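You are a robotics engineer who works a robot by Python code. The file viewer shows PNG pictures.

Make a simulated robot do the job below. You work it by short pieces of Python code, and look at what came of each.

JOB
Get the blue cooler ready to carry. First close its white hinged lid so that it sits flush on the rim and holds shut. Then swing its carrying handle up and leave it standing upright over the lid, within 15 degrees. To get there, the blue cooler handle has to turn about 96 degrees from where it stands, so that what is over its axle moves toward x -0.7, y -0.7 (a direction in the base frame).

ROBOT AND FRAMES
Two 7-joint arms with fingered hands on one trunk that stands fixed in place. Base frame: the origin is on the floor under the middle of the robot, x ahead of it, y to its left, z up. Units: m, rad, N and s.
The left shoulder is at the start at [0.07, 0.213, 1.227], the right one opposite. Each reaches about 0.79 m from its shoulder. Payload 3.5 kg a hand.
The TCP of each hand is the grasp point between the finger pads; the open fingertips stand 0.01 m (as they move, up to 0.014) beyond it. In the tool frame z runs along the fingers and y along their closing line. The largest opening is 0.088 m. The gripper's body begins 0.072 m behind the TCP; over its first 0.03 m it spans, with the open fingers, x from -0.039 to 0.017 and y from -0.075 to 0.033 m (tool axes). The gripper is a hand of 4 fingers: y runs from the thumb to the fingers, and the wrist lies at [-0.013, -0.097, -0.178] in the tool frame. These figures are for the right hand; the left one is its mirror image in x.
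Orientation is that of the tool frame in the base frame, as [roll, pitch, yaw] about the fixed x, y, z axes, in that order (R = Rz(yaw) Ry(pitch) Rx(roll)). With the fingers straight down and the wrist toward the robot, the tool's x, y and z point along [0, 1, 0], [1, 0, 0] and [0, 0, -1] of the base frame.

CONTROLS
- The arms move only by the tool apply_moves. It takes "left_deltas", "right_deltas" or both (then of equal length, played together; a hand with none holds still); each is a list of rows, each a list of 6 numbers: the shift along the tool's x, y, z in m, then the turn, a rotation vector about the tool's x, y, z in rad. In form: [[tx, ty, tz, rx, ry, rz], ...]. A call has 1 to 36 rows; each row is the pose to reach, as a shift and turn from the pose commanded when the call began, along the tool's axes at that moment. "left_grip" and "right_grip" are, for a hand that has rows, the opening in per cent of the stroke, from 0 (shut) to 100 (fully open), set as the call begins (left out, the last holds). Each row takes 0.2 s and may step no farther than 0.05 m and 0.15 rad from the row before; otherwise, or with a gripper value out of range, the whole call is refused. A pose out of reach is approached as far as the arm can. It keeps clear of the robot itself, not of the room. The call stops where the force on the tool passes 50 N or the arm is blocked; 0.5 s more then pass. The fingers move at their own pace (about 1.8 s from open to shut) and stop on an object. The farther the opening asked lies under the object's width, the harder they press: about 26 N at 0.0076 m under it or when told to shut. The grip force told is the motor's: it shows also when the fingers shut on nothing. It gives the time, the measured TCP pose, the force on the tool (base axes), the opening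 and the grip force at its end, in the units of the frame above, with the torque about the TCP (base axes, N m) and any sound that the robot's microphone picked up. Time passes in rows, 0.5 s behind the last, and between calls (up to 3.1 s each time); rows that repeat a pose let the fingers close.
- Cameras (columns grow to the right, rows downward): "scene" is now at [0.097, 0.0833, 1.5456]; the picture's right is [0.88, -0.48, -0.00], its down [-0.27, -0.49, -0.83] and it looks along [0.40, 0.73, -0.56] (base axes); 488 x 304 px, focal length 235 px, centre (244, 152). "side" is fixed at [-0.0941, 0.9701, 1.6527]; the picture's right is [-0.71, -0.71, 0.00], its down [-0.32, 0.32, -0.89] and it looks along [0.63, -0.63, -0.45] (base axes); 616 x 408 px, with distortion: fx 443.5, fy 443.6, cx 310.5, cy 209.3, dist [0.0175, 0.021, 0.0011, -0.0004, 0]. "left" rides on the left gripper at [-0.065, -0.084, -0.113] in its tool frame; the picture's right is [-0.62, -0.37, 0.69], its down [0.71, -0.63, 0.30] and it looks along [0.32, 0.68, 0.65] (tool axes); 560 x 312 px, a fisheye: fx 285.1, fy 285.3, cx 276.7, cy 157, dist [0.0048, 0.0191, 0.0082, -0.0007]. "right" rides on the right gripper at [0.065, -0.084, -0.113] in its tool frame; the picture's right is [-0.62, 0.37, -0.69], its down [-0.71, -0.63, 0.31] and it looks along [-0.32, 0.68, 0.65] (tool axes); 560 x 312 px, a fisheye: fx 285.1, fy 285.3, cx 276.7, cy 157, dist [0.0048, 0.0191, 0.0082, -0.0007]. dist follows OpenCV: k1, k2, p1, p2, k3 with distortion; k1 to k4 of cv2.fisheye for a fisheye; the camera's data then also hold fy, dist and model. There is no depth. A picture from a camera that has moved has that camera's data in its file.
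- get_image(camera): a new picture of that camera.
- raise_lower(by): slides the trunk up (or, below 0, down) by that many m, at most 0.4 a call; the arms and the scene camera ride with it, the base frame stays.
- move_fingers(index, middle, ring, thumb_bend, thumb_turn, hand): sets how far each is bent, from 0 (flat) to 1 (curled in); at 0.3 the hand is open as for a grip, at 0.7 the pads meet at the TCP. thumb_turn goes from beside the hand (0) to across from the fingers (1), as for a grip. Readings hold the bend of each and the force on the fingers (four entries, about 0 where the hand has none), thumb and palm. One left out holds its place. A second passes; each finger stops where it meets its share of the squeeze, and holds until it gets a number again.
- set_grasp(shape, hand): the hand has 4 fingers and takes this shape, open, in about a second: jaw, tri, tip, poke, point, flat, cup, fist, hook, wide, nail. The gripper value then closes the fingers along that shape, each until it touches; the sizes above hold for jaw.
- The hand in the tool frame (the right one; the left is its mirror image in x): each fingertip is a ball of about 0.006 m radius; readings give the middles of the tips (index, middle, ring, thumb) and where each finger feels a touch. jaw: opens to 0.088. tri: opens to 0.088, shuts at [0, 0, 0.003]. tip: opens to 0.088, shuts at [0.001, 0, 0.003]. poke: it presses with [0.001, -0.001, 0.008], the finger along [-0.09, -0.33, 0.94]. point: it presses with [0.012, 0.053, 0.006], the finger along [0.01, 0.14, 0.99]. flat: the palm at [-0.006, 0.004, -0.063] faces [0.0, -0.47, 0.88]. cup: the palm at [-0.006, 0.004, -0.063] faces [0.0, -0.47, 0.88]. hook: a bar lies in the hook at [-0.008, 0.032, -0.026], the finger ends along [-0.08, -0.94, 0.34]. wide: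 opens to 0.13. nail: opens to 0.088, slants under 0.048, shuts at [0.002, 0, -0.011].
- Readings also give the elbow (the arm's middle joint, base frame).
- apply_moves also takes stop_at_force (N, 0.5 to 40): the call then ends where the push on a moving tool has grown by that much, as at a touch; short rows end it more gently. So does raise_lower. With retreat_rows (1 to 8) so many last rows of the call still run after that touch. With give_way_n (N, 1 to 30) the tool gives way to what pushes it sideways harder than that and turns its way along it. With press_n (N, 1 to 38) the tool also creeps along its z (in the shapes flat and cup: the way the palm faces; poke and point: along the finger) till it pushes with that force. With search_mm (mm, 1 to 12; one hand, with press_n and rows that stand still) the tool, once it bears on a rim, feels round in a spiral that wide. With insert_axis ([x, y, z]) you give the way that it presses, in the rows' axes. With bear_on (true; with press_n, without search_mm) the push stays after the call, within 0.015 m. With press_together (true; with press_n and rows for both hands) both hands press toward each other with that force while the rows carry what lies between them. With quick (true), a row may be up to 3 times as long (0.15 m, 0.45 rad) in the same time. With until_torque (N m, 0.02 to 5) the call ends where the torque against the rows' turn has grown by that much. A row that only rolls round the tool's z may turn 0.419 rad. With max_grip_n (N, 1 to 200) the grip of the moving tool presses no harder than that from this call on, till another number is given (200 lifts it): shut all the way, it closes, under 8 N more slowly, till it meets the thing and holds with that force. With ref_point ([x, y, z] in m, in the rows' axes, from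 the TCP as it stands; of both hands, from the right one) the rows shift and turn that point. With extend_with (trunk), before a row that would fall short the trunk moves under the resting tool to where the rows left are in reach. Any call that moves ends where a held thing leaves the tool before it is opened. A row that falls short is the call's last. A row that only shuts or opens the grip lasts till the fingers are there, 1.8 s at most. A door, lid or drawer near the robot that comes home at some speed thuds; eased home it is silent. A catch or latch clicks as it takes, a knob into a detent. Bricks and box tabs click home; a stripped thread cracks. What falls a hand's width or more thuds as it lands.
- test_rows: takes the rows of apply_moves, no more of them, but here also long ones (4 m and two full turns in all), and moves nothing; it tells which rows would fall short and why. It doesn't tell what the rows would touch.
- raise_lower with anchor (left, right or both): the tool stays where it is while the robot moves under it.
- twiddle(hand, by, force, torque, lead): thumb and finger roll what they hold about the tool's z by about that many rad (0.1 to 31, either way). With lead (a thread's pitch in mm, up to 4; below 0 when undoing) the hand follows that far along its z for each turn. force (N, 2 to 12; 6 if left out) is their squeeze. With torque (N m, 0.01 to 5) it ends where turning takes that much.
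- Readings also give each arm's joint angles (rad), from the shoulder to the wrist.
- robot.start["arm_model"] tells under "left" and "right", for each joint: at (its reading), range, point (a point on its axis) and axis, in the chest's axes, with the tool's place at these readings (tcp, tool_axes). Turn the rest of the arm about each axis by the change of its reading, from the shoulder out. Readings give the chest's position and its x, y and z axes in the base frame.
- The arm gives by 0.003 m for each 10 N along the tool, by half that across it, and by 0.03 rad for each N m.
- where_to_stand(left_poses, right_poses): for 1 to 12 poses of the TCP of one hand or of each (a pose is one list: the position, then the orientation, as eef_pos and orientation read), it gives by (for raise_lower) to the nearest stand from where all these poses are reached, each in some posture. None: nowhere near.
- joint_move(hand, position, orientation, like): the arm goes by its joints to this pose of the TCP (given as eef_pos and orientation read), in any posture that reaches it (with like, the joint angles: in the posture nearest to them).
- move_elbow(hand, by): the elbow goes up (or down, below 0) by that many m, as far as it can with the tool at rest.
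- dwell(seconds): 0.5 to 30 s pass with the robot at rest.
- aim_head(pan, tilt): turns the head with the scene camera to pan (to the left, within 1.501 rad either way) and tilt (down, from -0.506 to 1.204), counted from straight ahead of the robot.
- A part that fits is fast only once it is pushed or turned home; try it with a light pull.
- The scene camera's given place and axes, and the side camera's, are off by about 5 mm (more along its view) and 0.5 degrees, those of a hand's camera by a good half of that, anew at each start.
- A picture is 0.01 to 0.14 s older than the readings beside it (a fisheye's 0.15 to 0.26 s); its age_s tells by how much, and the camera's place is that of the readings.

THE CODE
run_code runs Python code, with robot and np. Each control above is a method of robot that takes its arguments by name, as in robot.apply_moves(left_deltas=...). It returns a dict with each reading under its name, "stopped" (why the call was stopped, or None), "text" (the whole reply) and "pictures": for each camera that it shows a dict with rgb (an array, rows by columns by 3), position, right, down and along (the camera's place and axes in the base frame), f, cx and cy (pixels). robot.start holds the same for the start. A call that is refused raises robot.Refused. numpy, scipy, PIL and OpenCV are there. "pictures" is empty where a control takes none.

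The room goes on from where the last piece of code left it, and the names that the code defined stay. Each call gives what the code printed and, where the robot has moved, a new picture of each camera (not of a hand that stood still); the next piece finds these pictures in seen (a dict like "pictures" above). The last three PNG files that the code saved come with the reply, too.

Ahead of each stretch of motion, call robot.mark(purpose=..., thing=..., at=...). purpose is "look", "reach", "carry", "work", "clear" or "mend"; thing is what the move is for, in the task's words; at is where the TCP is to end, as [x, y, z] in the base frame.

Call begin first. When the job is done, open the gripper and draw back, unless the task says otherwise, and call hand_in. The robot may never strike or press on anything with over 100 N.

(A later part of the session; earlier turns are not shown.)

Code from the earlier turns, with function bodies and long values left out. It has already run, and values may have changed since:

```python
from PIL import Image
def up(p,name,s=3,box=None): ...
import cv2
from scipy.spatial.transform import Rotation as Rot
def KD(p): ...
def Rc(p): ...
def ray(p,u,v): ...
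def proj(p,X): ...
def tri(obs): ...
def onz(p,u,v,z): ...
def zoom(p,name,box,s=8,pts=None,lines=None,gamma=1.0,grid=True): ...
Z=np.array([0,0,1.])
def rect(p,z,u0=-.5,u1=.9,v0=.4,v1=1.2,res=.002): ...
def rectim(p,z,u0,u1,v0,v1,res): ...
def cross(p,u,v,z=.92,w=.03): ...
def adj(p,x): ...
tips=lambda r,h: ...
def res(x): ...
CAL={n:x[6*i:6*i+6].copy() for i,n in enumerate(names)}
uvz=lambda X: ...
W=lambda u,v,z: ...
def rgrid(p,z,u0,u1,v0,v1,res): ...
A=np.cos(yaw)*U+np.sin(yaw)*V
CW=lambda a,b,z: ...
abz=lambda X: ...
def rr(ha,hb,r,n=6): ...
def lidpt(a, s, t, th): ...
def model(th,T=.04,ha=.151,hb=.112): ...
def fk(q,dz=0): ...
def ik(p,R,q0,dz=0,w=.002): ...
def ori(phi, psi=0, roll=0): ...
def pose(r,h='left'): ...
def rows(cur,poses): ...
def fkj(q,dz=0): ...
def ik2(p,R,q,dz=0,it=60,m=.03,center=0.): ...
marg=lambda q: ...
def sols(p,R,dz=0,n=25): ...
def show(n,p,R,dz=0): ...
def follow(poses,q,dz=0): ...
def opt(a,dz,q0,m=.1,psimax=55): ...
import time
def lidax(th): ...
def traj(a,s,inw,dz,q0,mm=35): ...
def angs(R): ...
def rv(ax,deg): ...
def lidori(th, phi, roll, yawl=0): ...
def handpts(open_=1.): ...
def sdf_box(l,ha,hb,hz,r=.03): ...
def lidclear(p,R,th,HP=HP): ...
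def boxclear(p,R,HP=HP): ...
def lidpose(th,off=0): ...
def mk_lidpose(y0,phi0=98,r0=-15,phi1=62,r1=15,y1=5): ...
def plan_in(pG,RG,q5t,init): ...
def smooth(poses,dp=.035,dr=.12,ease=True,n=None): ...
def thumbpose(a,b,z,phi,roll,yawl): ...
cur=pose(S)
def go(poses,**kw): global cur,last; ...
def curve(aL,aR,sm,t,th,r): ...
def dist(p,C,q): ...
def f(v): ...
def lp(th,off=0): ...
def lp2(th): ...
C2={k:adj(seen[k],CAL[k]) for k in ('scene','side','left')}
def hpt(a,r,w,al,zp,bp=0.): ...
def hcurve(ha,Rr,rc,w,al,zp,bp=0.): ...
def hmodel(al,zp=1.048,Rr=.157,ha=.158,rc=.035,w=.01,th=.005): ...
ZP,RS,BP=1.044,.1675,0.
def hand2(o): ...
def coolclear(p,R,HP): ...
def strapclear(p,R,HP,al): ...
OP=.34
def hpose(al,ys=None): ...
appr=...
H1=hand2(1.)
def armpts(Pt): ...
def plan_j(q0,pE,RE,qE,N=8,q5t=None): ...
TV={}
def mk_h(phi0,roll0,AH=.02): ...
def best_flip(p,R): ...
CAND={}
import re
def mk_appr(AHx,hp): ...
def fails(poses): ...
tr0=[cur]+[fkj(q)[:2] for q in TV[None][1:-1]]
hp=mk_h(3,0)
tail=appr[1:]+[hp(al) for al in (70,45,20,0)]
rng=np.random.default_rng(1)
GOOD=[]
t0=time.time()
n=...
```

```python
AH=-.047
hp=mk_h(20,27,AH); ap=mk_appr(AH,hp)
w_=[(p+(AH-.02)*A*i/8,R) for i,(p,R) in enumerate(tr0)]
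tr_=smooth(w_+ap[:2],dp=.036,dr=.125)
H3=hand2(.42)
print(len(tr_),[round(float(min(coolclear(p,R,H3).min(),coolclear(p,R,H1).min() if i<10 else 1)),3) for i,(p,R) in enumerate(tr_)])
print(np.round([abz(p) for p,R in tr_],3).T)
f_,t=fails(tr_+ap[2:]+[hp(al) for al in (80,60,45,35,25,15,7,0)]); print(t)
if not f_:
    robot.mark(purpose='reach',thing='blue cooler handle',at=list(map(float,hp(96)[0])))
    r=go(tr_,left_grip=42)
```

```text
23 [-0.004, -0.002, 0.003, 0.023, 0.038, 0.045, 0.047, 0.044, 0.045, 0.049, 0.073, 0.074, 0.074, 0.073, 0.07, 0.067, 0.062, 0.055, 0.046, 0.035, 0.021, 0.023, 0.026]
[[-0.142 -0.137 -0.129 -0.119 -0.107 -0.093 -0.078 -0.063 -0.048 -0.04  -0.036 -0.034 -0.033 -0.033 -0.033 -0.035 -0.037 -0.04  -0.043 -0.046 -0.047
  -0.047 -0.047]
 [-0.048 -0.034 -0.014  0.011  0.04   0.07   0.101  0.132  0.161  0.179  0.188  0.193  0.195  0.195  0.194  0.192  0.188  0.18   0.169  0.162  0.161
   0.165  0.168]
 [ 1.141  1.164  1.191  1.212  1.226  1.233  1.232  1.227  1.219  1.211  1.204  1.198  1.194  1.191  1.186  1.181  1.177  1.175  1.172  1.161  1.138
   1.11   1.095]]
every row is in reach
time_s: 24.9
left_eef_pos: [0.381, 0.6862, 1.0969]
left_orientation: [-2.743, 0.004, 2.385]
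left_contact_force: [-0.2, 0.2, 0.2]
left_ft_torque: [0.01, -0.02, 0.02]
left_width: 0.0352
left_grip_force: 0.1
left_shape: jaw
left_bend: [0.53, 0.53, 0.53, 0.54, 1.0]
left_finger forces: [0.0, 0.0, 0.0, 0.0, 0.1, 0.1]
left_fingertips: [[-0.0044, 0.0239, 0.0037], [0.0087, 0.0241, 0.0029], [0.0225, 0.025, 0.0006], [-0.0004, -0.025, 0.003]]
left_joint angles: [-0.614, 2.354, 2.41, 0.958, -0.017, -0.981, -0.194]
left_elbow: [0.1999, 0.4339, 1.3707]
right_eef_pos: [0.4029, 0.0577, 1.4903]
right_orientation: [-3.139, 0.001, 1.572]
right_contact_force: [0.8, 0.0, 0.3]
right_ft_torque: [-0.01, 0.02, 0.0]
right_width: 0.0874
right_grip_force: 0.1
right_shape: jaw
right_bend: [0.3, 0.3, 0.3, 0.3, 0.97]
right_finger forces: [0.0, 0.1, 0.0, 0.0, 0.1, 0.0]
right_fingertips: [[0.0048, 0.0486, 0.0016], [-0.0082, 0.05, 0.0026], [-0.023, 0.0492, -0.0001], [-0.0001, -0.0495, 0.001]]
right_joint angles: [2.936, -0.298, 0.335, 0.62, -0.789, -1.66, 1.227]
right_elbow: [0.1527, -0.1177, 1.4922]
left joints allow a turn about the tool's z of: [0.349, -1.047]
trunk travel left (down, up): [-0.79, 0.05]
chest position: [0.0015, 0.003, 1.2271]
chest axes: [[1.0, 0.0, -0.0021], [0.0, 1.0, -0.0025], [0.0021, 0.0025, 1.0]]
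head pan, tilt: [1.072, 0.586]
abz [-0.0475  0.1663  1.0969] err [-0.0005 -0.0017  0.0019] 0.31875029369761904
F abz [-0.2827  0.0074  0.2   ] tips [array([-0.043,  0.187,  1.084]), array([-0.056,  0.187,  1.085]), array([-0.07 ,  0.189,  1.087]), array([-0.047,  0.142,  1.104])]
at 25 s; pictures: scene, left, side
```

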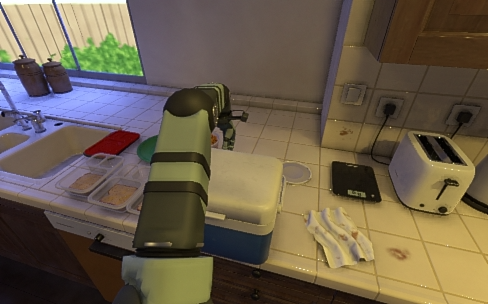

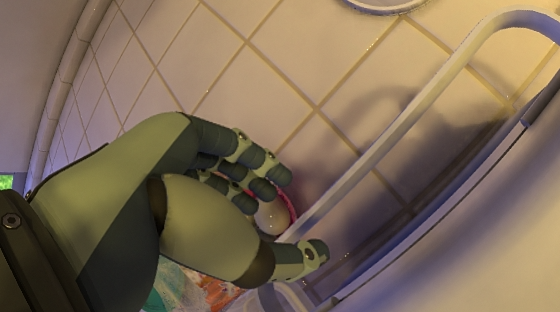

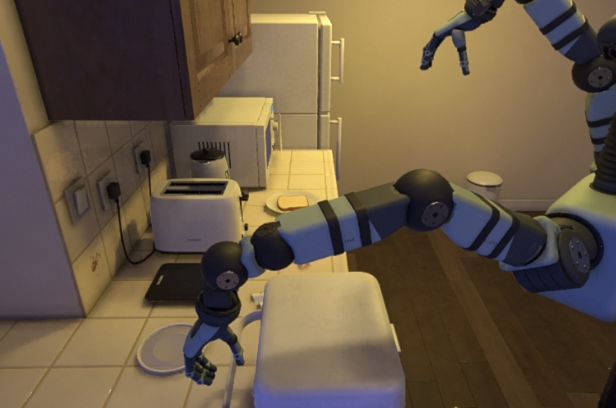

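```python
C3={k:adj(seen[k],CAL[k]) for k in ('scene','side','left')}
a_=C2['side']['rgb'][255:408,200:420]; b_=C3['side']['rgb'][255:408,200:420]
d_=np.clip(np.abs(a_.astype(int)-b_)*4,0,255).astype(np.uint8)
Image.fromarray(cv2.resize(np.hstack([a_,b_,d_]),None,fx=2.4,fy=2.4,interpolation=cv2.INTER_CUBIC)).save('a.png')
H=hmodel(96,ZP,.1705,.156,.045,.01,.006)
zoom(C3['left'],'b.png',(220,0,560,312),4,gamma=.6,lines=H,pts=tips(last,'left'))
zoom(C3['side'],'c.png',(170,290,290,408),8,gamma=.7,lines=H,pts=tips(last,'left'))
```

```text
at 25 s; pictures: a.png, b.png, c.png
```

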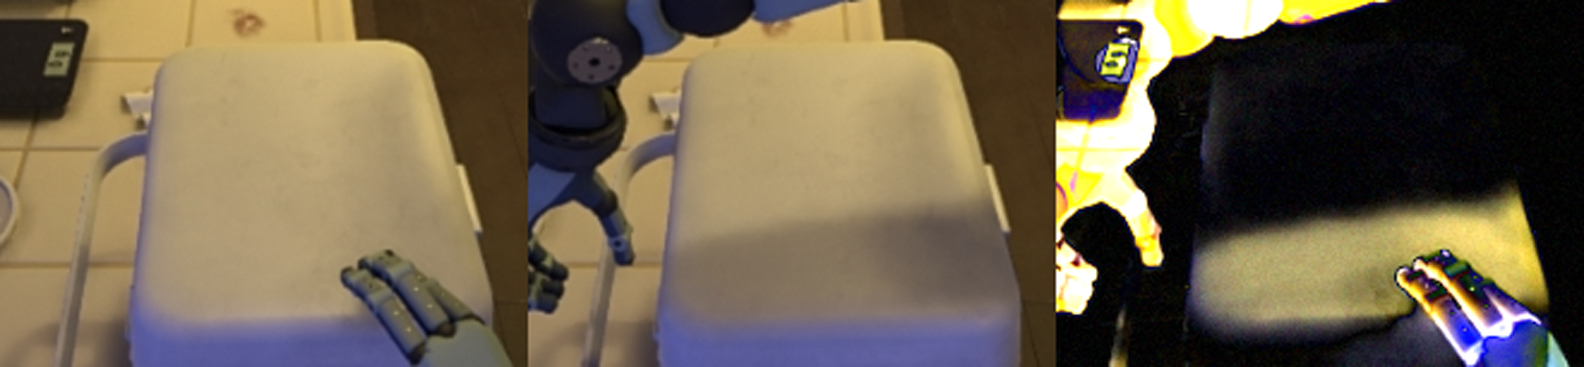

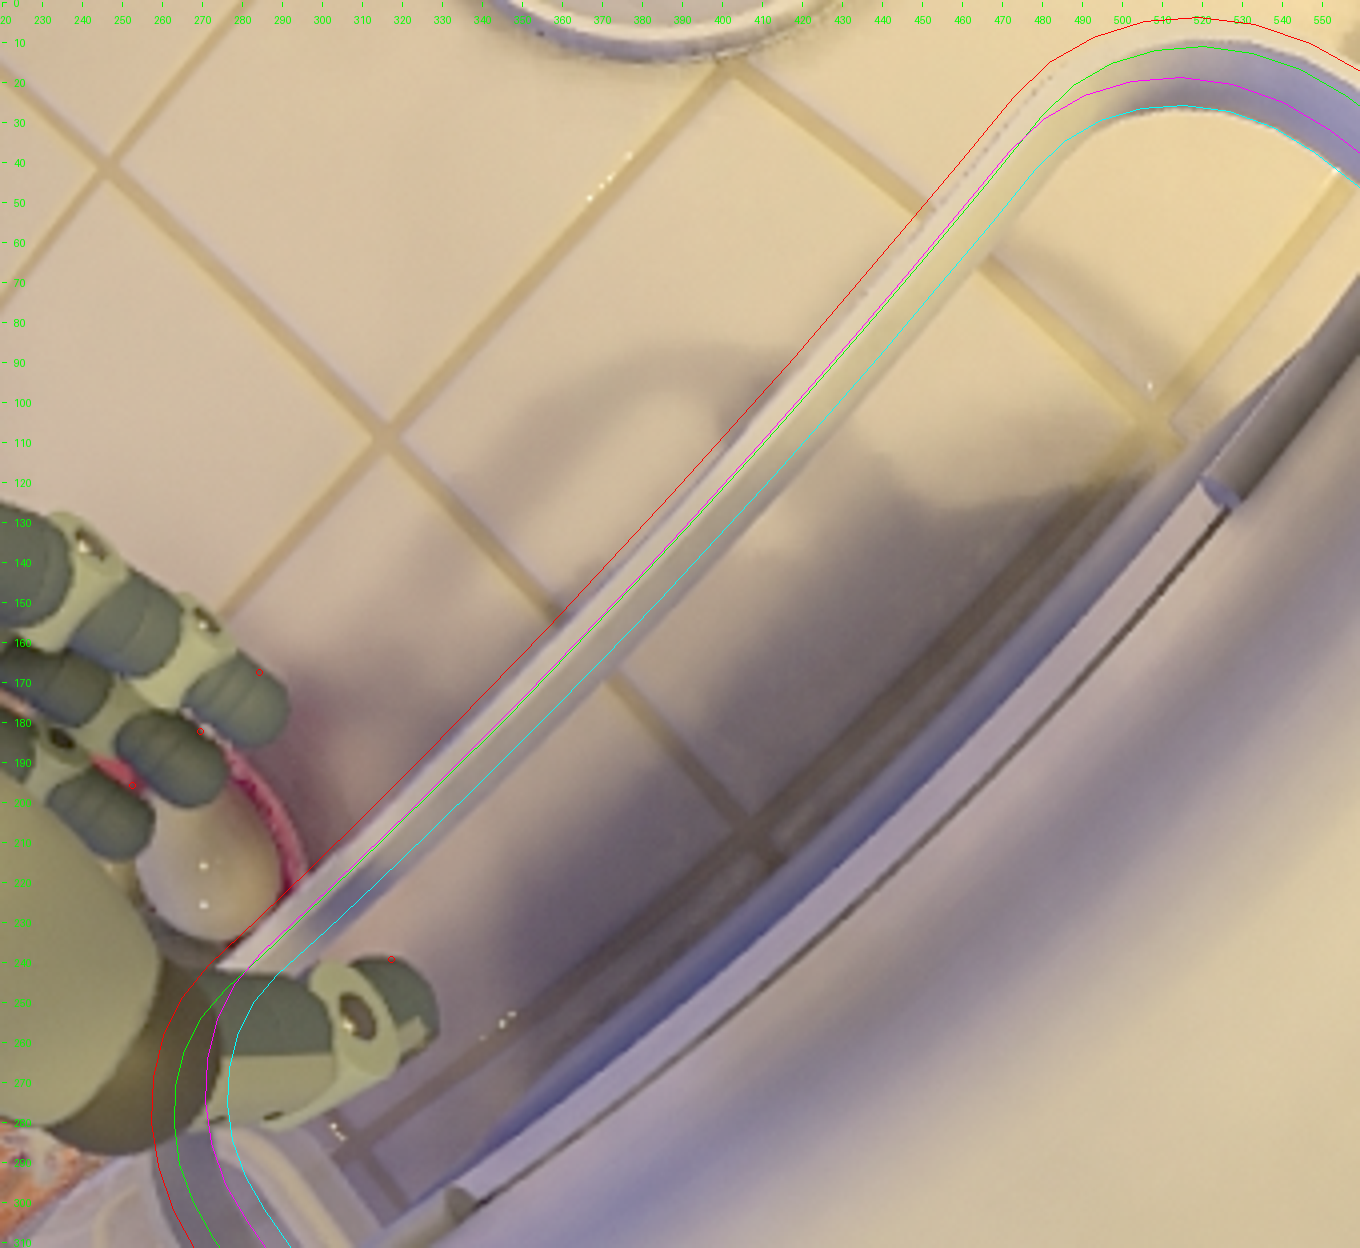

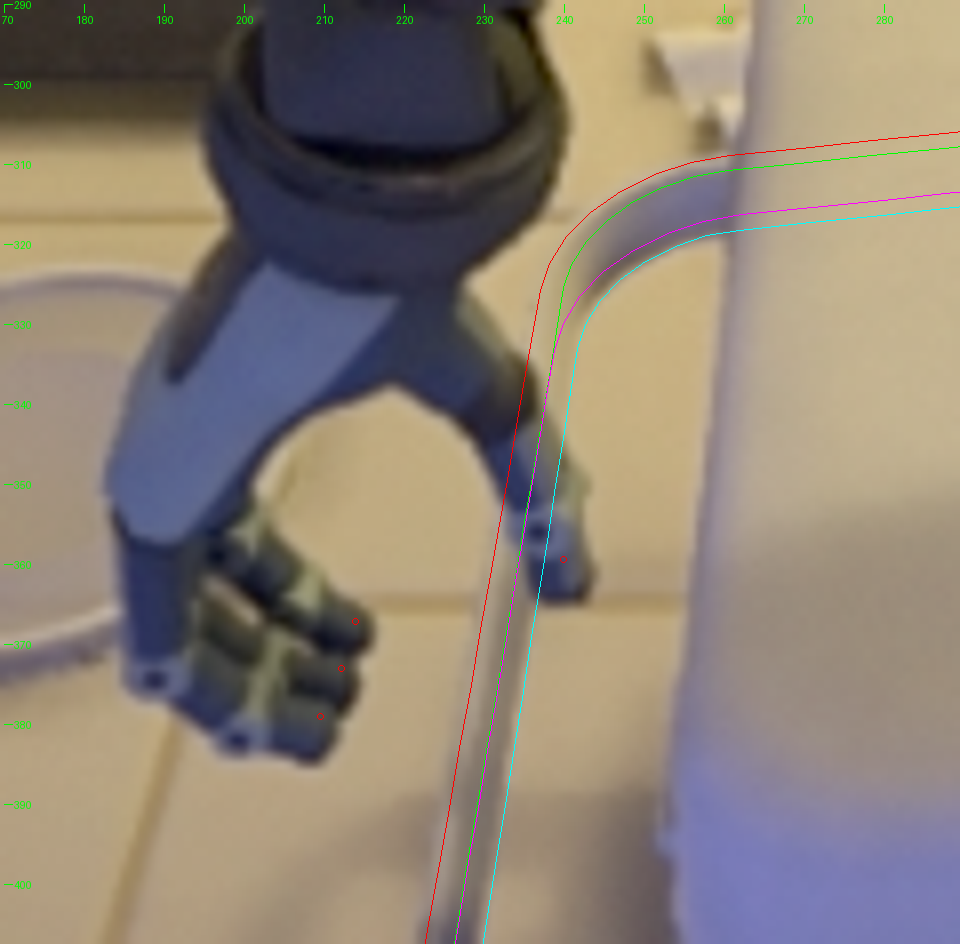

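```python
for q in [(272,183),(286,198),(296,218),(272,215)]:
    print(q,[np.round(abz(onz(C3['left'],*q,z)),3) for z in (.93,.96,.99,1.02)])
RS=.1665
hp=mk_h(20,27,AH); ap=mk_appr(AH,hp)
for p,R in ap[2:]+[hp(96)]:
    print(np.round(abz(p),3),[np.round(abz(p+R@np.array(t)),3) for t in last['left_fingertips']])
dn=smooth([cur]+ap[2:],dp=.016)
sw=[hp(al) for al in (96,90,84,78,72,66,60,54,48,42,36,30,24,18,12,6,0)]
H2=hand2(OP)
print([ (round(float(coolclear(p,R,H2).min()),3)) for p,R in sw])
print(len(dn),fails(dn+sw))
```

```text
(272, 183) [array([-0.127,  0.243,  0.93 ]), array([-0.113,  0.232,  0.96 ]), array([-0.099,  0.221,  0.99 ]), array([-0.085,  0.21 ,  1.02 ])]
(286, 198) [array([-0.126,  0.217,  0.93 ]), array([-0.112,  0.209,  0.96 ]), array([-0.098,  0.2  ,  0.99 ]), array([-0.084,  0.192,  1.02 ])]
(296, 218) [array([-0.132,  0.191,  0.93 ]), array([-0.118,  0.185,  0.96 ]), array([-0.103,  0.179,  0.99 ]), array([-0.089,  0.174,  1.02 ])]
(272, 215) [array([-0.155,  0.215,  0.93 ]), array([-0.138,  0.207,  0.96 ]), array([-0.122,  0.198,  0.99 ]), array([-0.105,  0.19 ,  1.02 ])]
[-0.047  0.168  1.055] [array([-0.043,  0.188,  1.041]), array([-0.056,  0.188,  1.041]), array([-0.07 ,  0.19 ,  1.043]), array([-0.047,  0.144,  1.064])]
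[-0.047  0.161  1.028] [array([-0.043,  0.18 ,  1.013]), array([-0.056,  0.18 ,  1.013]), array([-0.07 ,  0.182,  1.015]), array([-0.047,  0.138,  1.038])]
[-0.047  0.152  1.013] [array([-0.043,  0.17 ,  0.996]), array([-0.056,  0.17 ,  0.997]), array([-0.069,  0.172,  0.998]), array([-0.047,  0.13 ,  1.025])]
[-0.047  0.147  1.016] [array([-0.043,  0.165,  0.999]), array([-0.056,  0.165,  1.   ]), array([-0.07 ,  0.167,  1.001]), array([-0.047,  0.125,  1.028])]
[0.011, 0.014, 0.015, 0.014, 0.012, 0.008, 0.002, 0.006, 0.014, 0.009, 0.013, 0.021, 0.029, 0.035, 0.04, 0.044, 0.042]
8 ([], 'every row is in reach')
at 25 s; pictures: scene, side
```

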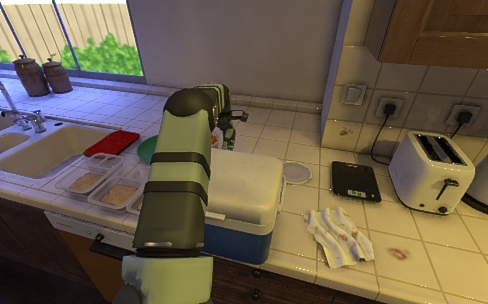

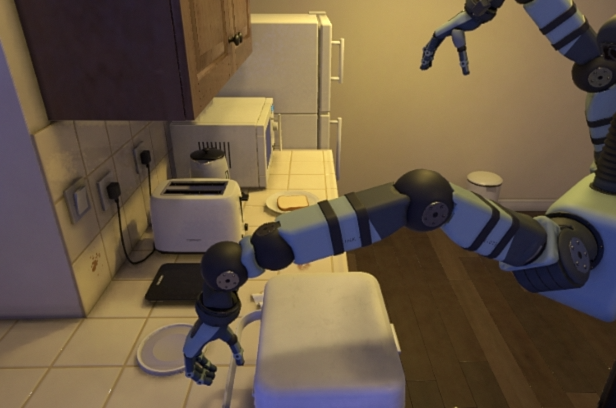

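```python
r=go(dn)
C4={k:adj(r['pictures'][k],CAL[k]) for k in r['pictures'] if k in CAL}
H=hmodel(96,ZP,.1695,.156,.045,.01,.006)
zoom(C4['left'],'b.png',(180,60,480,312),4,gamma=.6,lines=H,pts=tips(last,'left'))
```

```text
time_s: 26.8
left_eef_pos: [0.3711, 0.6739, 1.0143]
left_orientation: [-2.534, -0.003, 2.384]
left_contact_force: [0.5, 0.1, -0.2]
left_ft_torque: [-0.01, 0.02, -0.01]
left_width: 0.0352
left_grip_force: 0.1
left_shape: jaw
left_bend: [0.53, 0.53, 0.53, 0.54, 1.0]
left_finger forces: [0.0, 0.0, 0.1, 0.0, 0.1, 0.0]
left_fingertips: [[-0.0044, 0.0239, 0.0037], [0.0087, 0.0241, 0.0029], [0.0225, 0.025, 0.0006], [-0.0004, -0.025, 0.003]]
left_joint angles: [-0.991, 2.222, 2.564, 0.705, -0.246, -1.152, 0.005]
left_elbow: [0.2223, 0.4551, 1.2977]
right_eef_pos: [0.4029, 0.0582, 1.4902]
right_orientation: [-3.139, 0.001, 1.572]
right_contact_force: [0.2, -0.1, 0.5]
right_ft_torque: [-0.02, 0.0, 0.01]
right_width: 0.0874
right_grip_force: 0.0
right_shape: jaw
right_bend: [0.3, 0.3, 0.3, 0.3, 0.97]
right_finger forces: [0.0, 0.0, 0.0, 0.1, 0.0, 0.0]
right_fingertips: [[0.0048, 0.0486, 0.0016], [-0.0082, 0.05, 0.0026], [-0.023, 0.0492, -0.0001], [-0.0001, -0.0495, 0.001]]
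right_joint angles: [2.937, -0.298, 0.335, 0.621, -0.791, -1.66, 1.227]
right_elbow: [0.1533, -0.1182, 1.4951]
left joints allow a turn about the tool's z of: [0.0, -0.524]
trunk travel left (down, up): [-0.79, 0.05]
chest position: [0.0017, 0.0035, 1.2271]
chest axes: [[1.0, 0.0, -0.0023], [0.0, 1.0, -0.0029], [0.0023, 0.0029, 1.0]]
head pan, tilt: [1.072, 0.586]
abz [-0.0462  0.1506  1.0143] err [ 0.0008 -0.0017  0.0015] 0.2707873907993381
F abz [ 0.2939  0.4167 -0.2   ] tips [array([-0.042,  0.168,  0.998]), array([-0.055,  0.169,  0.998]), array([-0.069,  0.171,  1.   ]), array([-0.046,  0.128,  1.026])]
Traceback (most recent call last):
  File "code44", line 5, in <module>
    zoom(C4['left'],'b.png',(180,60,480,312),4,gamma=.6,lines=H,pts=tips(last,'left'))
         ~~^^^^^^^^
KeyError: 'left'
at 27 s; pictures: scene, left, side
```

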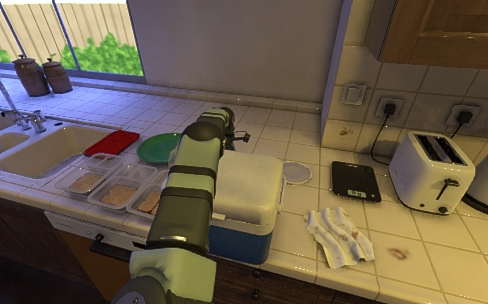

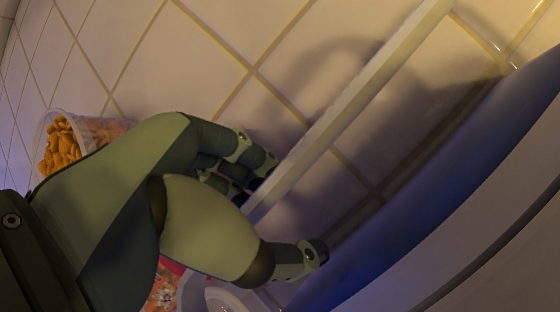

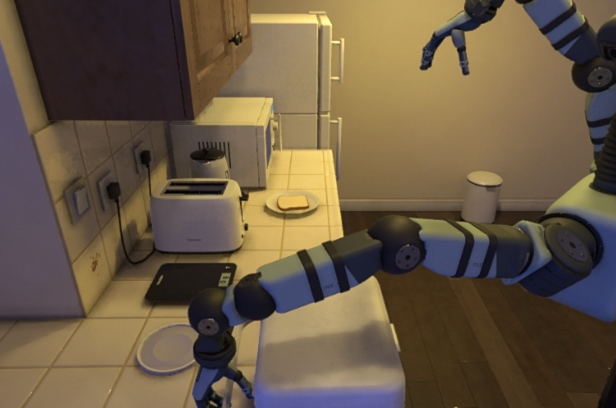

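```python
OP=.28
hp=mk_h(20,27,AH); H2=hand2(OP)
als=(96,90,84,78,72,66,60,54,48,42,36,30,24,18,12,6,0)
print([ (round(float(coolclear(*hp(al),H2).min()),3)) for al in als])
s1=[hp(al) for al in (97,95,92,88,84,80,76)]
f_,t=fails(s1+[hp(al) for al in als[4:]]); print(t)
if not f_:
    robot.mark(purpose='work',thing='blue cooler handle',at=list(map(float,hp(0)[0])))
    r=go(s1,left_grip=28,stop_at_force=6)
```

```text
[0.015, 0.018, 0.019, 0.018, 0.016, 0.012, 0.005, 0.005, 0.014, 0.009, 0.013, 0.021, 0.029, 0.035, 0.04, 0.044, 0.044]
every row is in reach
time_s: 30.9
left_eef_pos: [0.3721, 0.6731, 1.078]
left_orientation: [-2.513, 0.003, 2.385]
left_contact_force: [0.6, -0.1, 0.0]
left_ft_torque: [0.02, 0.06, 0.01]
left_width: 0.024
left_grip_force: 0.0
left_shape: jaw
left_bend: [0.59, 0.59, 0.58, 0.6, 1.0]
left_finger forces: [0.6, 0.0, 0.1, 0.0, 0.1, 0.1]
left_fingertips: [[-0.0046, 0.0177, 0.0034], [0.0093, 0.0182, 0.0023], [0.0227, 0.0186, -0.0001], [0.0004, -0.0191, 0.0036]]
left_touch: [[-0.0064, 0.0169, -0.0059], -, -, -]
left_joint angles: [-0.888, 2.234, 2.501, 0.609, -0.314, -1.328, 0.066]
left_elbow: [0.2148, 0.4548, 1.3117]
right_eef_pos: [0.4032, 0.0579, 1.4902]
right_orientation: [-3.139, 0.001, 1.57]
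right_contact_force: [0.2, -0.7, 0.5]
right_ft_torque: [-0.01, -0.03, -0.01]
right_width: 0.0874
right_grip_force: 0.1
right_shape: jaw
right_bend: [0.3, 0.3, 0.3, 0.3, 0.97]
right_finger forces: [0.0, 0.1, 0.1, 0.0, 0.1, 0.0]
right_fingertips: [[0.0048, 0.0486, 0.0016], [-0.0082, 0.05, 0.0026], [-0.023, 0.0492, -0.0001], [-0.0001, -0.0495, 0.001]]
right_joint angles: [2.939, -0.298, 0.333, 0.623, -0.792, -1.658, 1.229]
right_elbow: [0.1533, -0.1182, 1.4951]
left joints allow a turn about the tool's z of: [0.0, -0.698]
trunk travel left (down, up): [-0.79, 0.05]
chest position: [0.0019, 0.0033, 1.2274]
chest axes: [[1.0, 0.0, -0.0025], [0.0, 1.0, -0.0028], [0.0025, 0.0028, 1.0]]
head pan, tilt: [1.072, 0.586]
abz [-0.0449  0.1507  1.078 ] err [ 0.0021 -0.0014  0.0006] 0.2476304383508426
F abz [0.5041 0.3405 0.    ] tips [array([-0.04 ,  0.163,  1.065]), array([-0.054,  0.164,  1.065]), array([-0.068,  0.166,  1.067]), array([-0.045,  0.133,  1.086])]
at 31 s; pictures: scene, left, side
```

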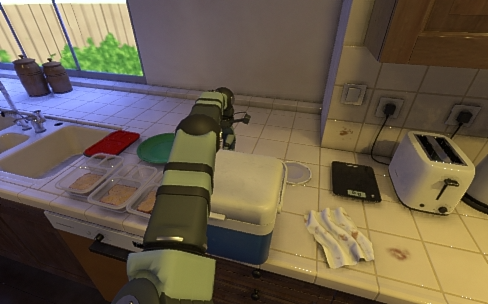

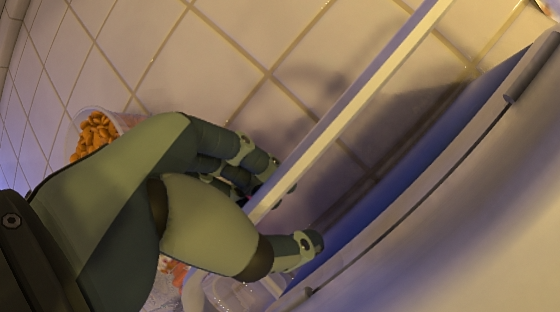

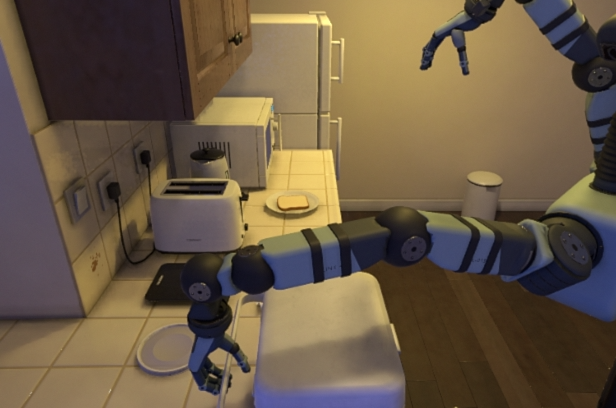

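```python
w=np.r_[.5,.85,np.ones(13),.8,.55,.3]; aa=76-78*np.cumsum(w)/w.sum()
s2=[hp(al) for al in aa]
print(max(Rot.from_matrix(s2[i+1][1]@s2[i][1].T).magnitude() for i in range(len(s2)-1)))
f_,t=fails(s2); print(t)
if not f_: r=go(s2)
```

```text
0.10996037235925453
every row is in reach
time_s: 35.9
left_eef_pos: [0.2658, 0.5555, 1.2004]
left_orientation: [2.754, 0.441, 2.21]
left_contact_force: [0.5, -0.4, 0.2]
left_ft_torque: [-0.02, 0.0, 0.02]
left_width: 0.0235
left_grip_force: 0.0
left_shape: jaw
left_bend: [0.59, 0.59, 0.6, 0.6, 1.0]
left_finger forces: [0.0, 0.0, 0.0, 0.0, 0.0, 0.0]
left_fingertips: [[-0.0046, 0.0177, 0.0034], [0.0093, 0.0182, 0.0023], [0.0232, 0.0176, 0.0011], [0.0004, -0.0191, 0.0036]]
left_joint angles: [1.386, 2.56, 2.07, 2.211, 0.696, -0.131, -0.733]
left_elbow: [-0.1538, 0.3953, 1.2846]
right_eef_pos: [0.4025, 0.0576, 1.4901]
right_orientation: [-3.139, 0.001, 1.572]
right_contact_force: [-0.9, -0.2, -0.4]
right_ft_torque: [0.02, -0.01, 0.01]
right_width: 0.0874
right_grip_force: 0.1
right_shape: jaw
right_bend: [0.3, 0.3, 0.3, 0.3, 0.97]
right_finger forces: [0.0, 0.1, 0.1, 0.1, 0.0, 0.0]
right_fingertips: [[0.0048, 0.0486, 0.0016], [-0.0082, 0.05, 0.0026], [-0.023, 0.0492, -0.0001], [-0.0001, -0.0495, 0.001]]
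right_joint angles: [2.932, -0.302, 0.332, 0.618, -0.778, -1.658, 1.216]
right_elbow: [0.1563, -0.1192, 1.4929]
left joints allow a turn about the tool's z of: [3.142, -1.222]
trunk travel left (down, up): [-0.79, 0.05]
chest position: [0.0001, 0.0028, 1.2265]
chest axes: [[1.0, 0.0, -0.0008], [0.0, 1.0, -0.0021], [0.0008, 0.0021, 1.0]]
head pan, tilt: [1.072, 0.586]
abz [-0.0411 -0.0078  1.2004] err [ 0.     -0.0026  0.0021] 0.018863447561441263
F abz [0.638 0.054 0.2  ] tips [array([-0.035,  0.009,  1.206]), array([-0.048,  0.011,  1.201]), array([-0.061,  0.013,  1.196]), array([-0.04 , -0.025,  1.191])]
at 36 s; pictures: scene, left, side
```

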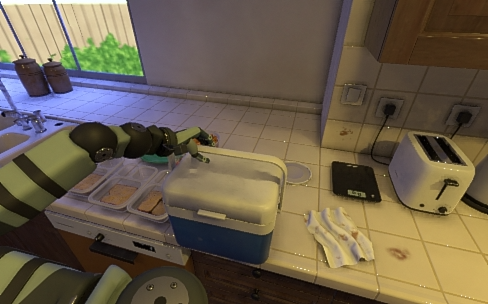

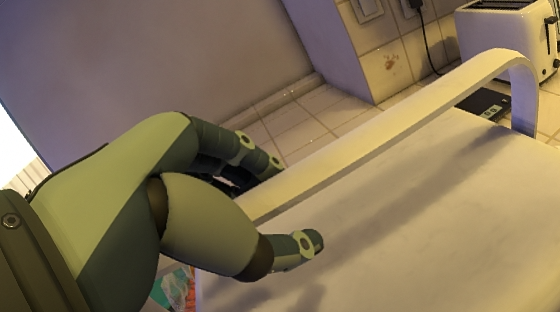

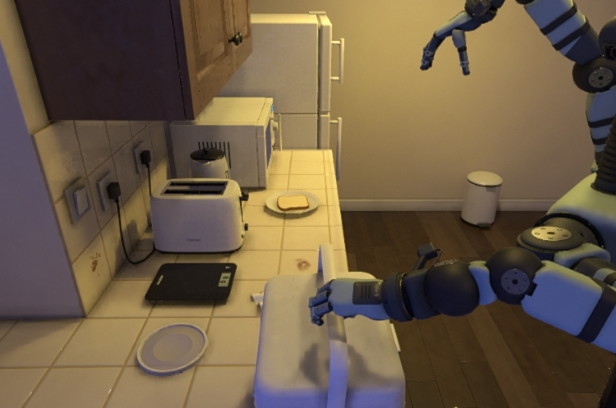

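```python
C5={k:adj(seen[k],CAL[k]) for k in ('scene','side','left')}
H=hmodel(0,ZP,.1695,.156,.045,.01,.006)
zoom(C5['side'],'a.png',(250,230,420,408),6,gamma=.7,lines=[H[0],H[3]],pts=tips(last,'left'))
zoom(C5['scene'],'b.png',(160,125,310,235),9,gamma=.7,lines=[H[0],H[3]])
out=[cur,(cur[0]+.02*Z-.004*A,cur[1]),(CW(-.075,-.012,1.265),cur[1]),(CW(-.15,-.03,1.32),cur[1])]
ex=smooth(out,dp=.028); print(len(ex),fails(ex))
for o in (.7,):
    Ho=hand2(o); print([round(float(strapclear(p,R,Ho,-2).min()),3) for p,R in [cur]+ex])
```

```text
9 ([], 'every row is in reach')
[0.014, 0.018, 0.017, 0.025, 0.04, 0.055, 0.069, 0.082, 0.092, 0.097]
at 36 s; pictures: scene, side, a.png, b.png
```

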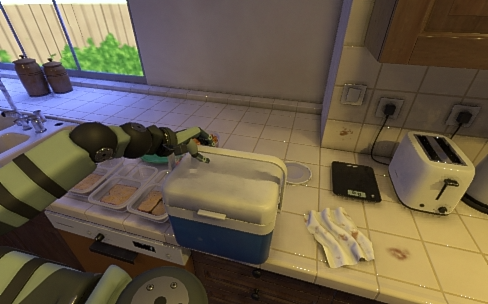

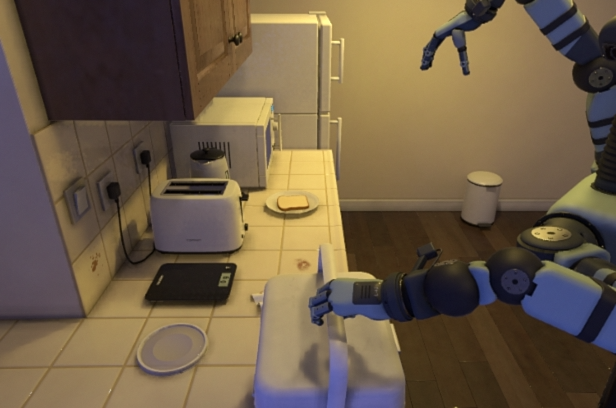

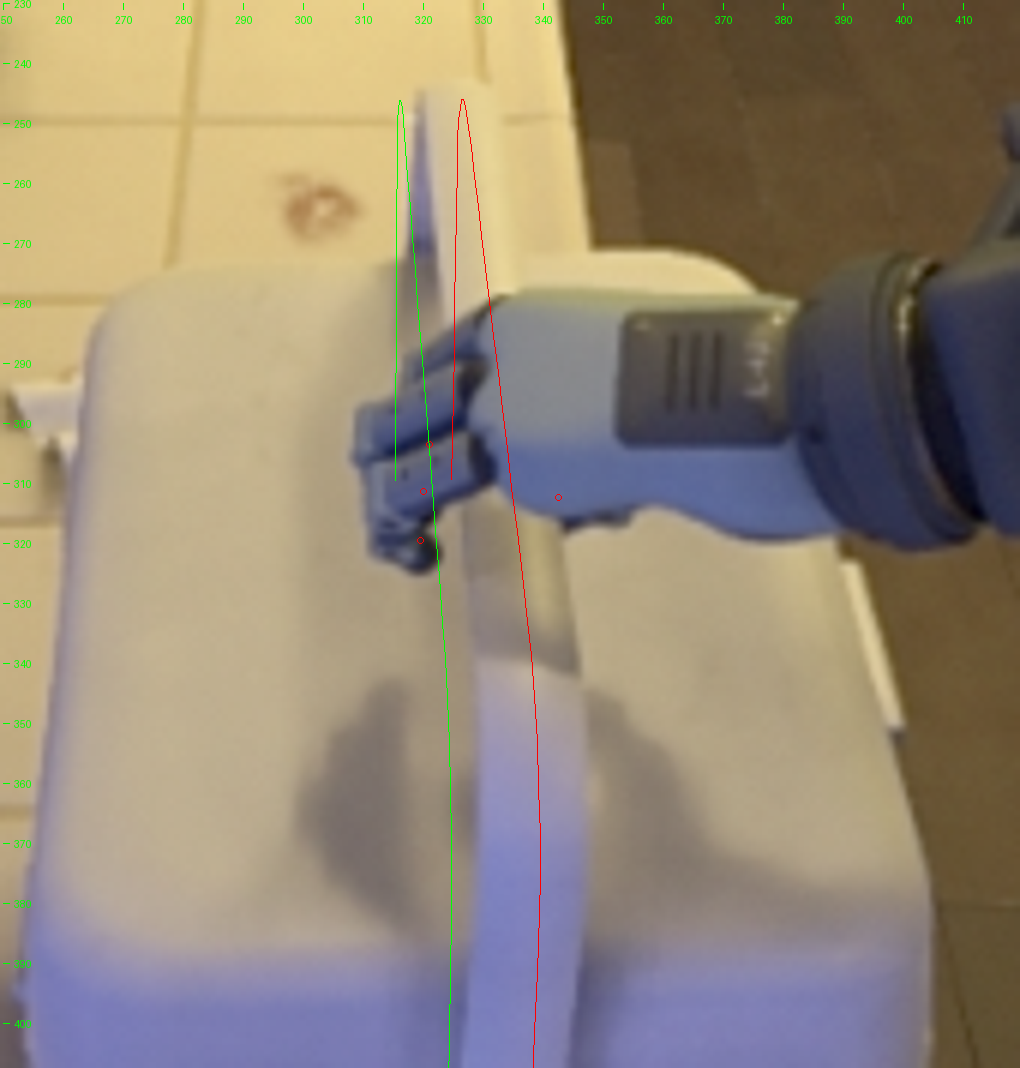

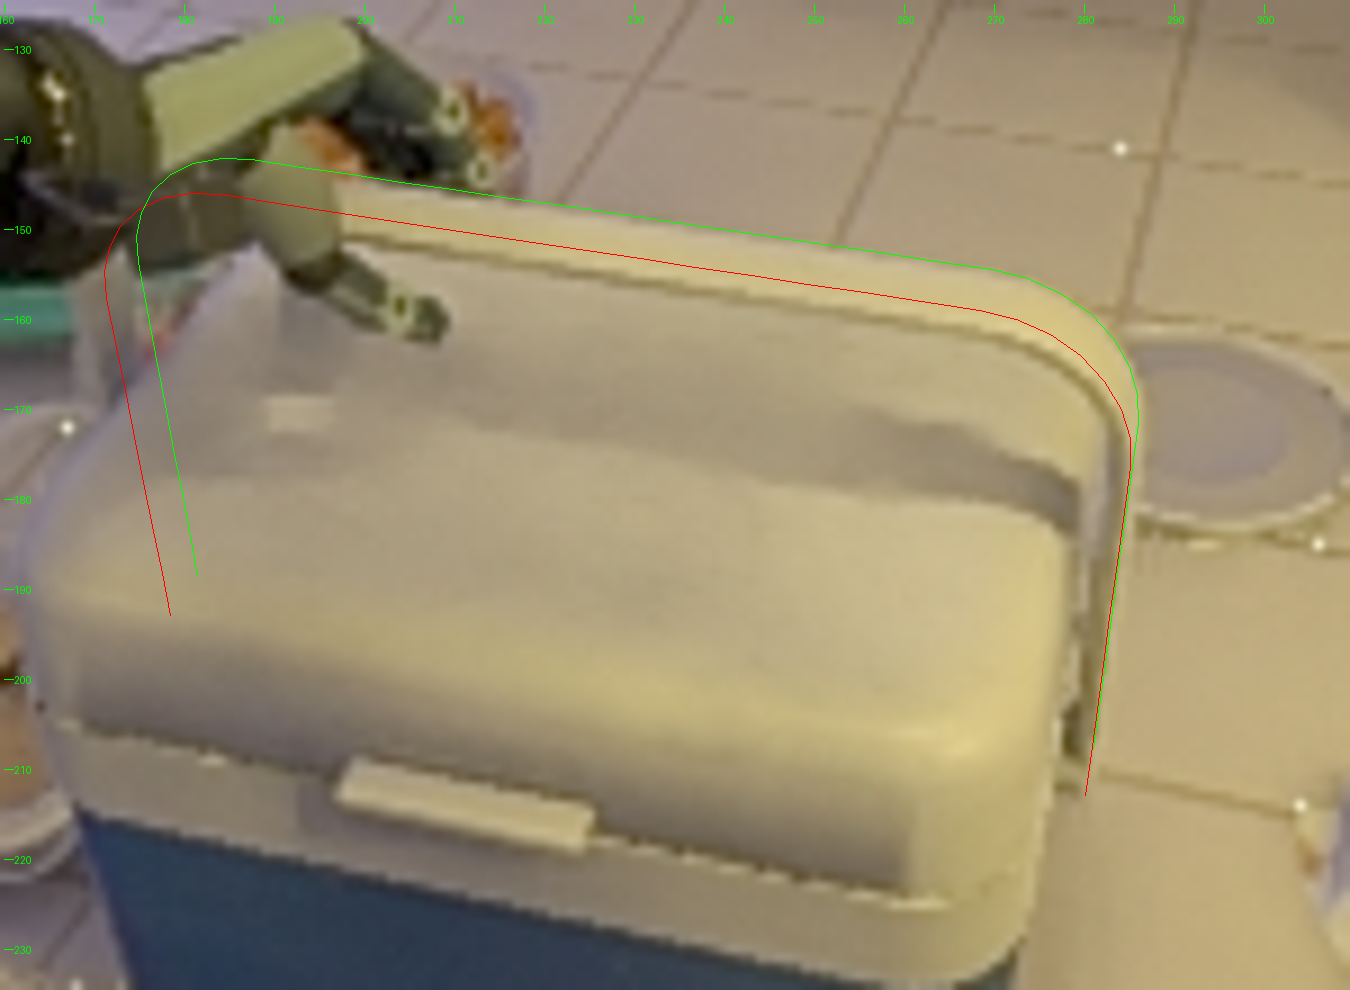

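```python
robot.mark(purpose='clear',thing='blue cooler handle',at=list(map(float,ex[-1][0])))
r=go([cur,(cur[0]+.001*Z,cur[1])]+ex,left_grip=100)
```

```text
time_s: 43.5
left_eef_pos: [0.1697, 0.6136, 1.321]
left_orientation: [2.754, 0.441, 2.21]
left_contact_force: [-0.6, 0.0, -0.6]
left_ft_torque: [0.04, -0.01, 0.02]
left_width: 0.0828
left_grip_force: 0.0
left_shape: jaw
left_bend: [0.3, 0.3, 0.3, 0.34, 0.97]
left_finger forces: [0.1, 0.1, 0.1, 0.1, 0.0, 0.0]
left_fingertips: [[-0.0049, 0.0503, 0.0016], [0.0094, 0.0496, 0.0042], [0.0232, 0.0505, -0.0003], [-0.0001, -0.0498, 0.0015]]
left_joint angles: [1.302, 2.541, 2.477, 1.663, 1.129, -0.56, -1.025]
left_elbow: [-0.15, 0.3952, 1.3083]
right_eef_pos: [0.4017, 0.0595, 1.4903]
right_orientation: [-3.139, 0.001, 1.572]
right_contact_force: [0.5, 0.2, -0.4]
right_ft_torque: [0.01, 0.0, 0.05]
right_width: 0.0874
right_grip_force: 0.1
right_shape: jaw
right_bend: [0.3, 0.3, 0.3, 0.3, 0.97]
right_finger forces: [0.0, 0.0, 0.1, 0.1, 0.1, 0.0]
right_fingertips: [[0.0048, 0.0486, 0.0016], [-0.0082, 0.05, 0.0026], [-0.023, 0.0492, -0.0001], [-0.0001, -0.0495, 0.001]]
right_joint angles: [2.925, -0.302, 0.34, 0.599, -0.761, -1.672, 1.203]
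right_elbow: [0.1559, -0.1127, 1.4915]
left joints allow a turn about the tool's z of: [1.745, -0.349]
trunk travel left (down, up): [-0.79, 0.05]
chest position: [0.0005, 0.0034, 1.2247]
chest axes: [[1.0, 0.0, -0.0005], [0.0, 1.0, -0.0022], [0.0005, 0.0022, 1.0]]
head pan, tilt: [1.072, 0.586]
abz [-0.1508 -0.0318  1.321 ] err [-0.0008 -0.0018  0.001 ] 0.018863447561436392
F abz [-0.4352 -0.413  -0.6   ] tips [array([-0.146,  0.015,  1.339]), array([-0.157,  0.018,  1.33 ]), array([-0.172,  0.019,  1.329]), array([-0.15 , -0.078,  1.303])]
at 44 s; pictures: scene, left, side
```

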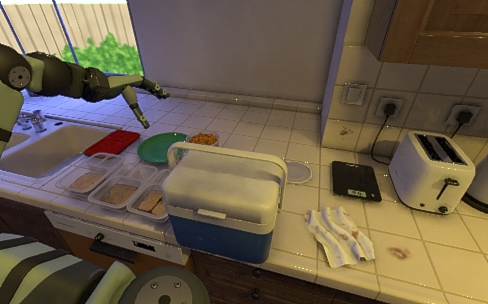

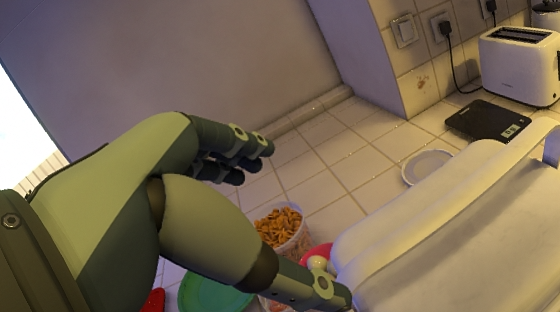

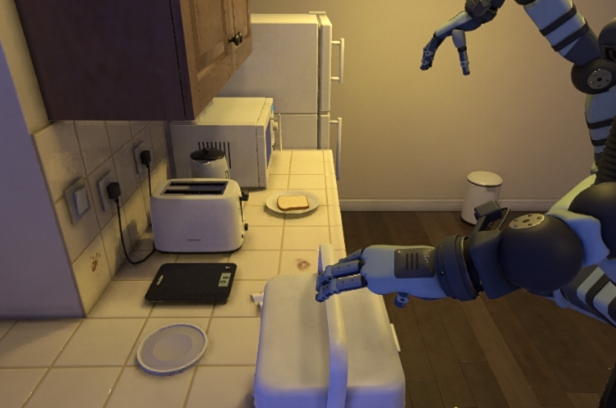

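```python
C6={k:adj(seen[k],CAL[k]) for k in ('scene','side','left')}
for q in [(325,246),(337.5,345),(337,380)]:
    p=C6['side']; best=min((dist(p,hcurve(.156,.1695,.045,0,al,ZP),q),al) for al in np.arange(-20,20,.25)); print(q,best)
zoom(C6['side'],'a.png',(200,230,420,408),5,gamma=.7,lines=[hcurve(.156,.1695,.045,0,al,ZP) for al in (15,0,-15)])
zoom(C6['scene'],'b.png',(50,115,320,275),5.5,gamma=.7,lines=[model(0,.044,.148,.11)[3]])
print(strapclear(*pose(last),hand2(1),-3).min())
```

```text
(325, 246) (np.float64(0.1740833603305942), np.float64(-2.25))
(337.5, 345) (np.float64(0.049433340956939846), np.float64(-3.0))
(337, 380) (np.float64(0.0018277286391081365), np.float64(-3.0))
0.10049612390913853
at 44 s; pictures: a.png, b.png
```

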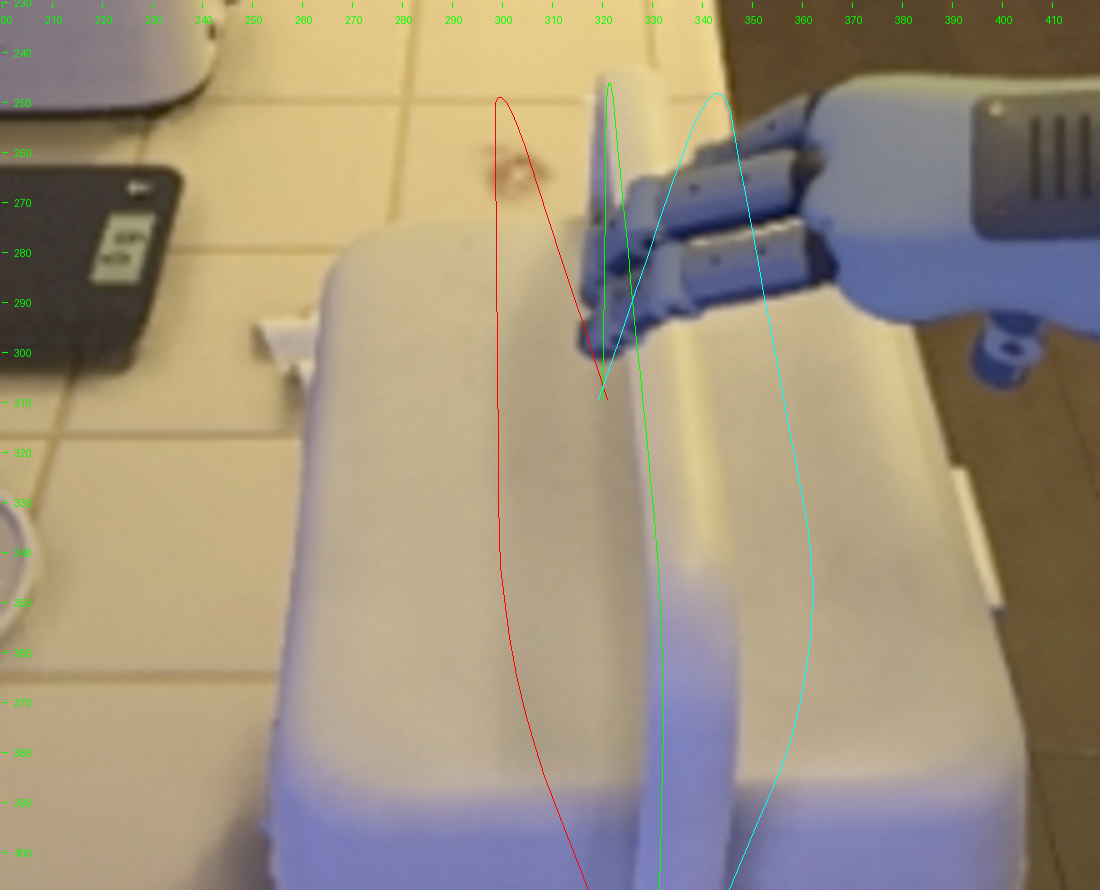

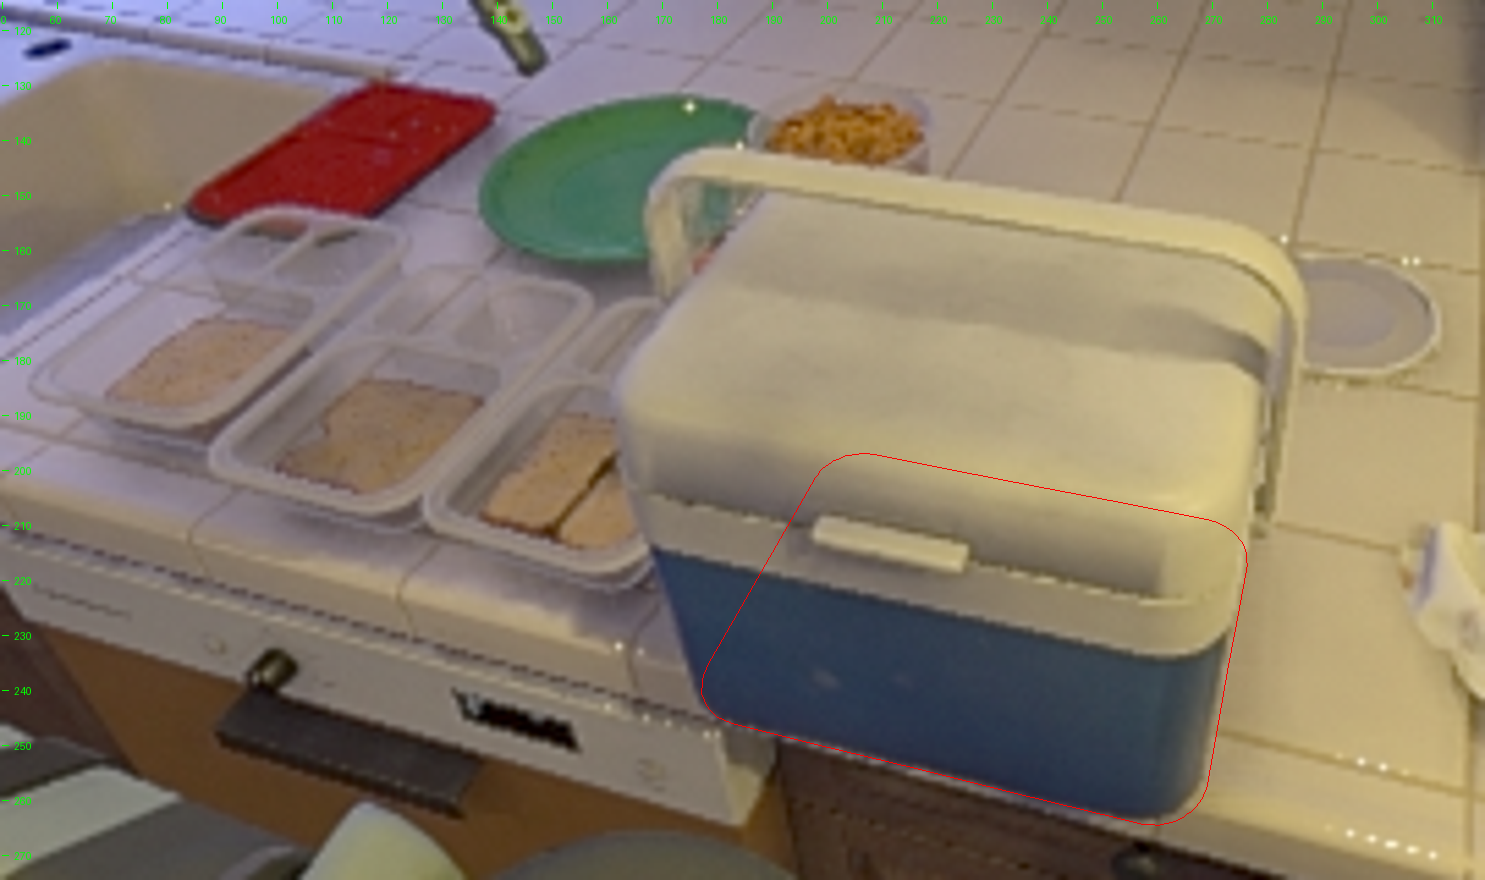

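Request:
hand_in()

```text
Handed in.
```

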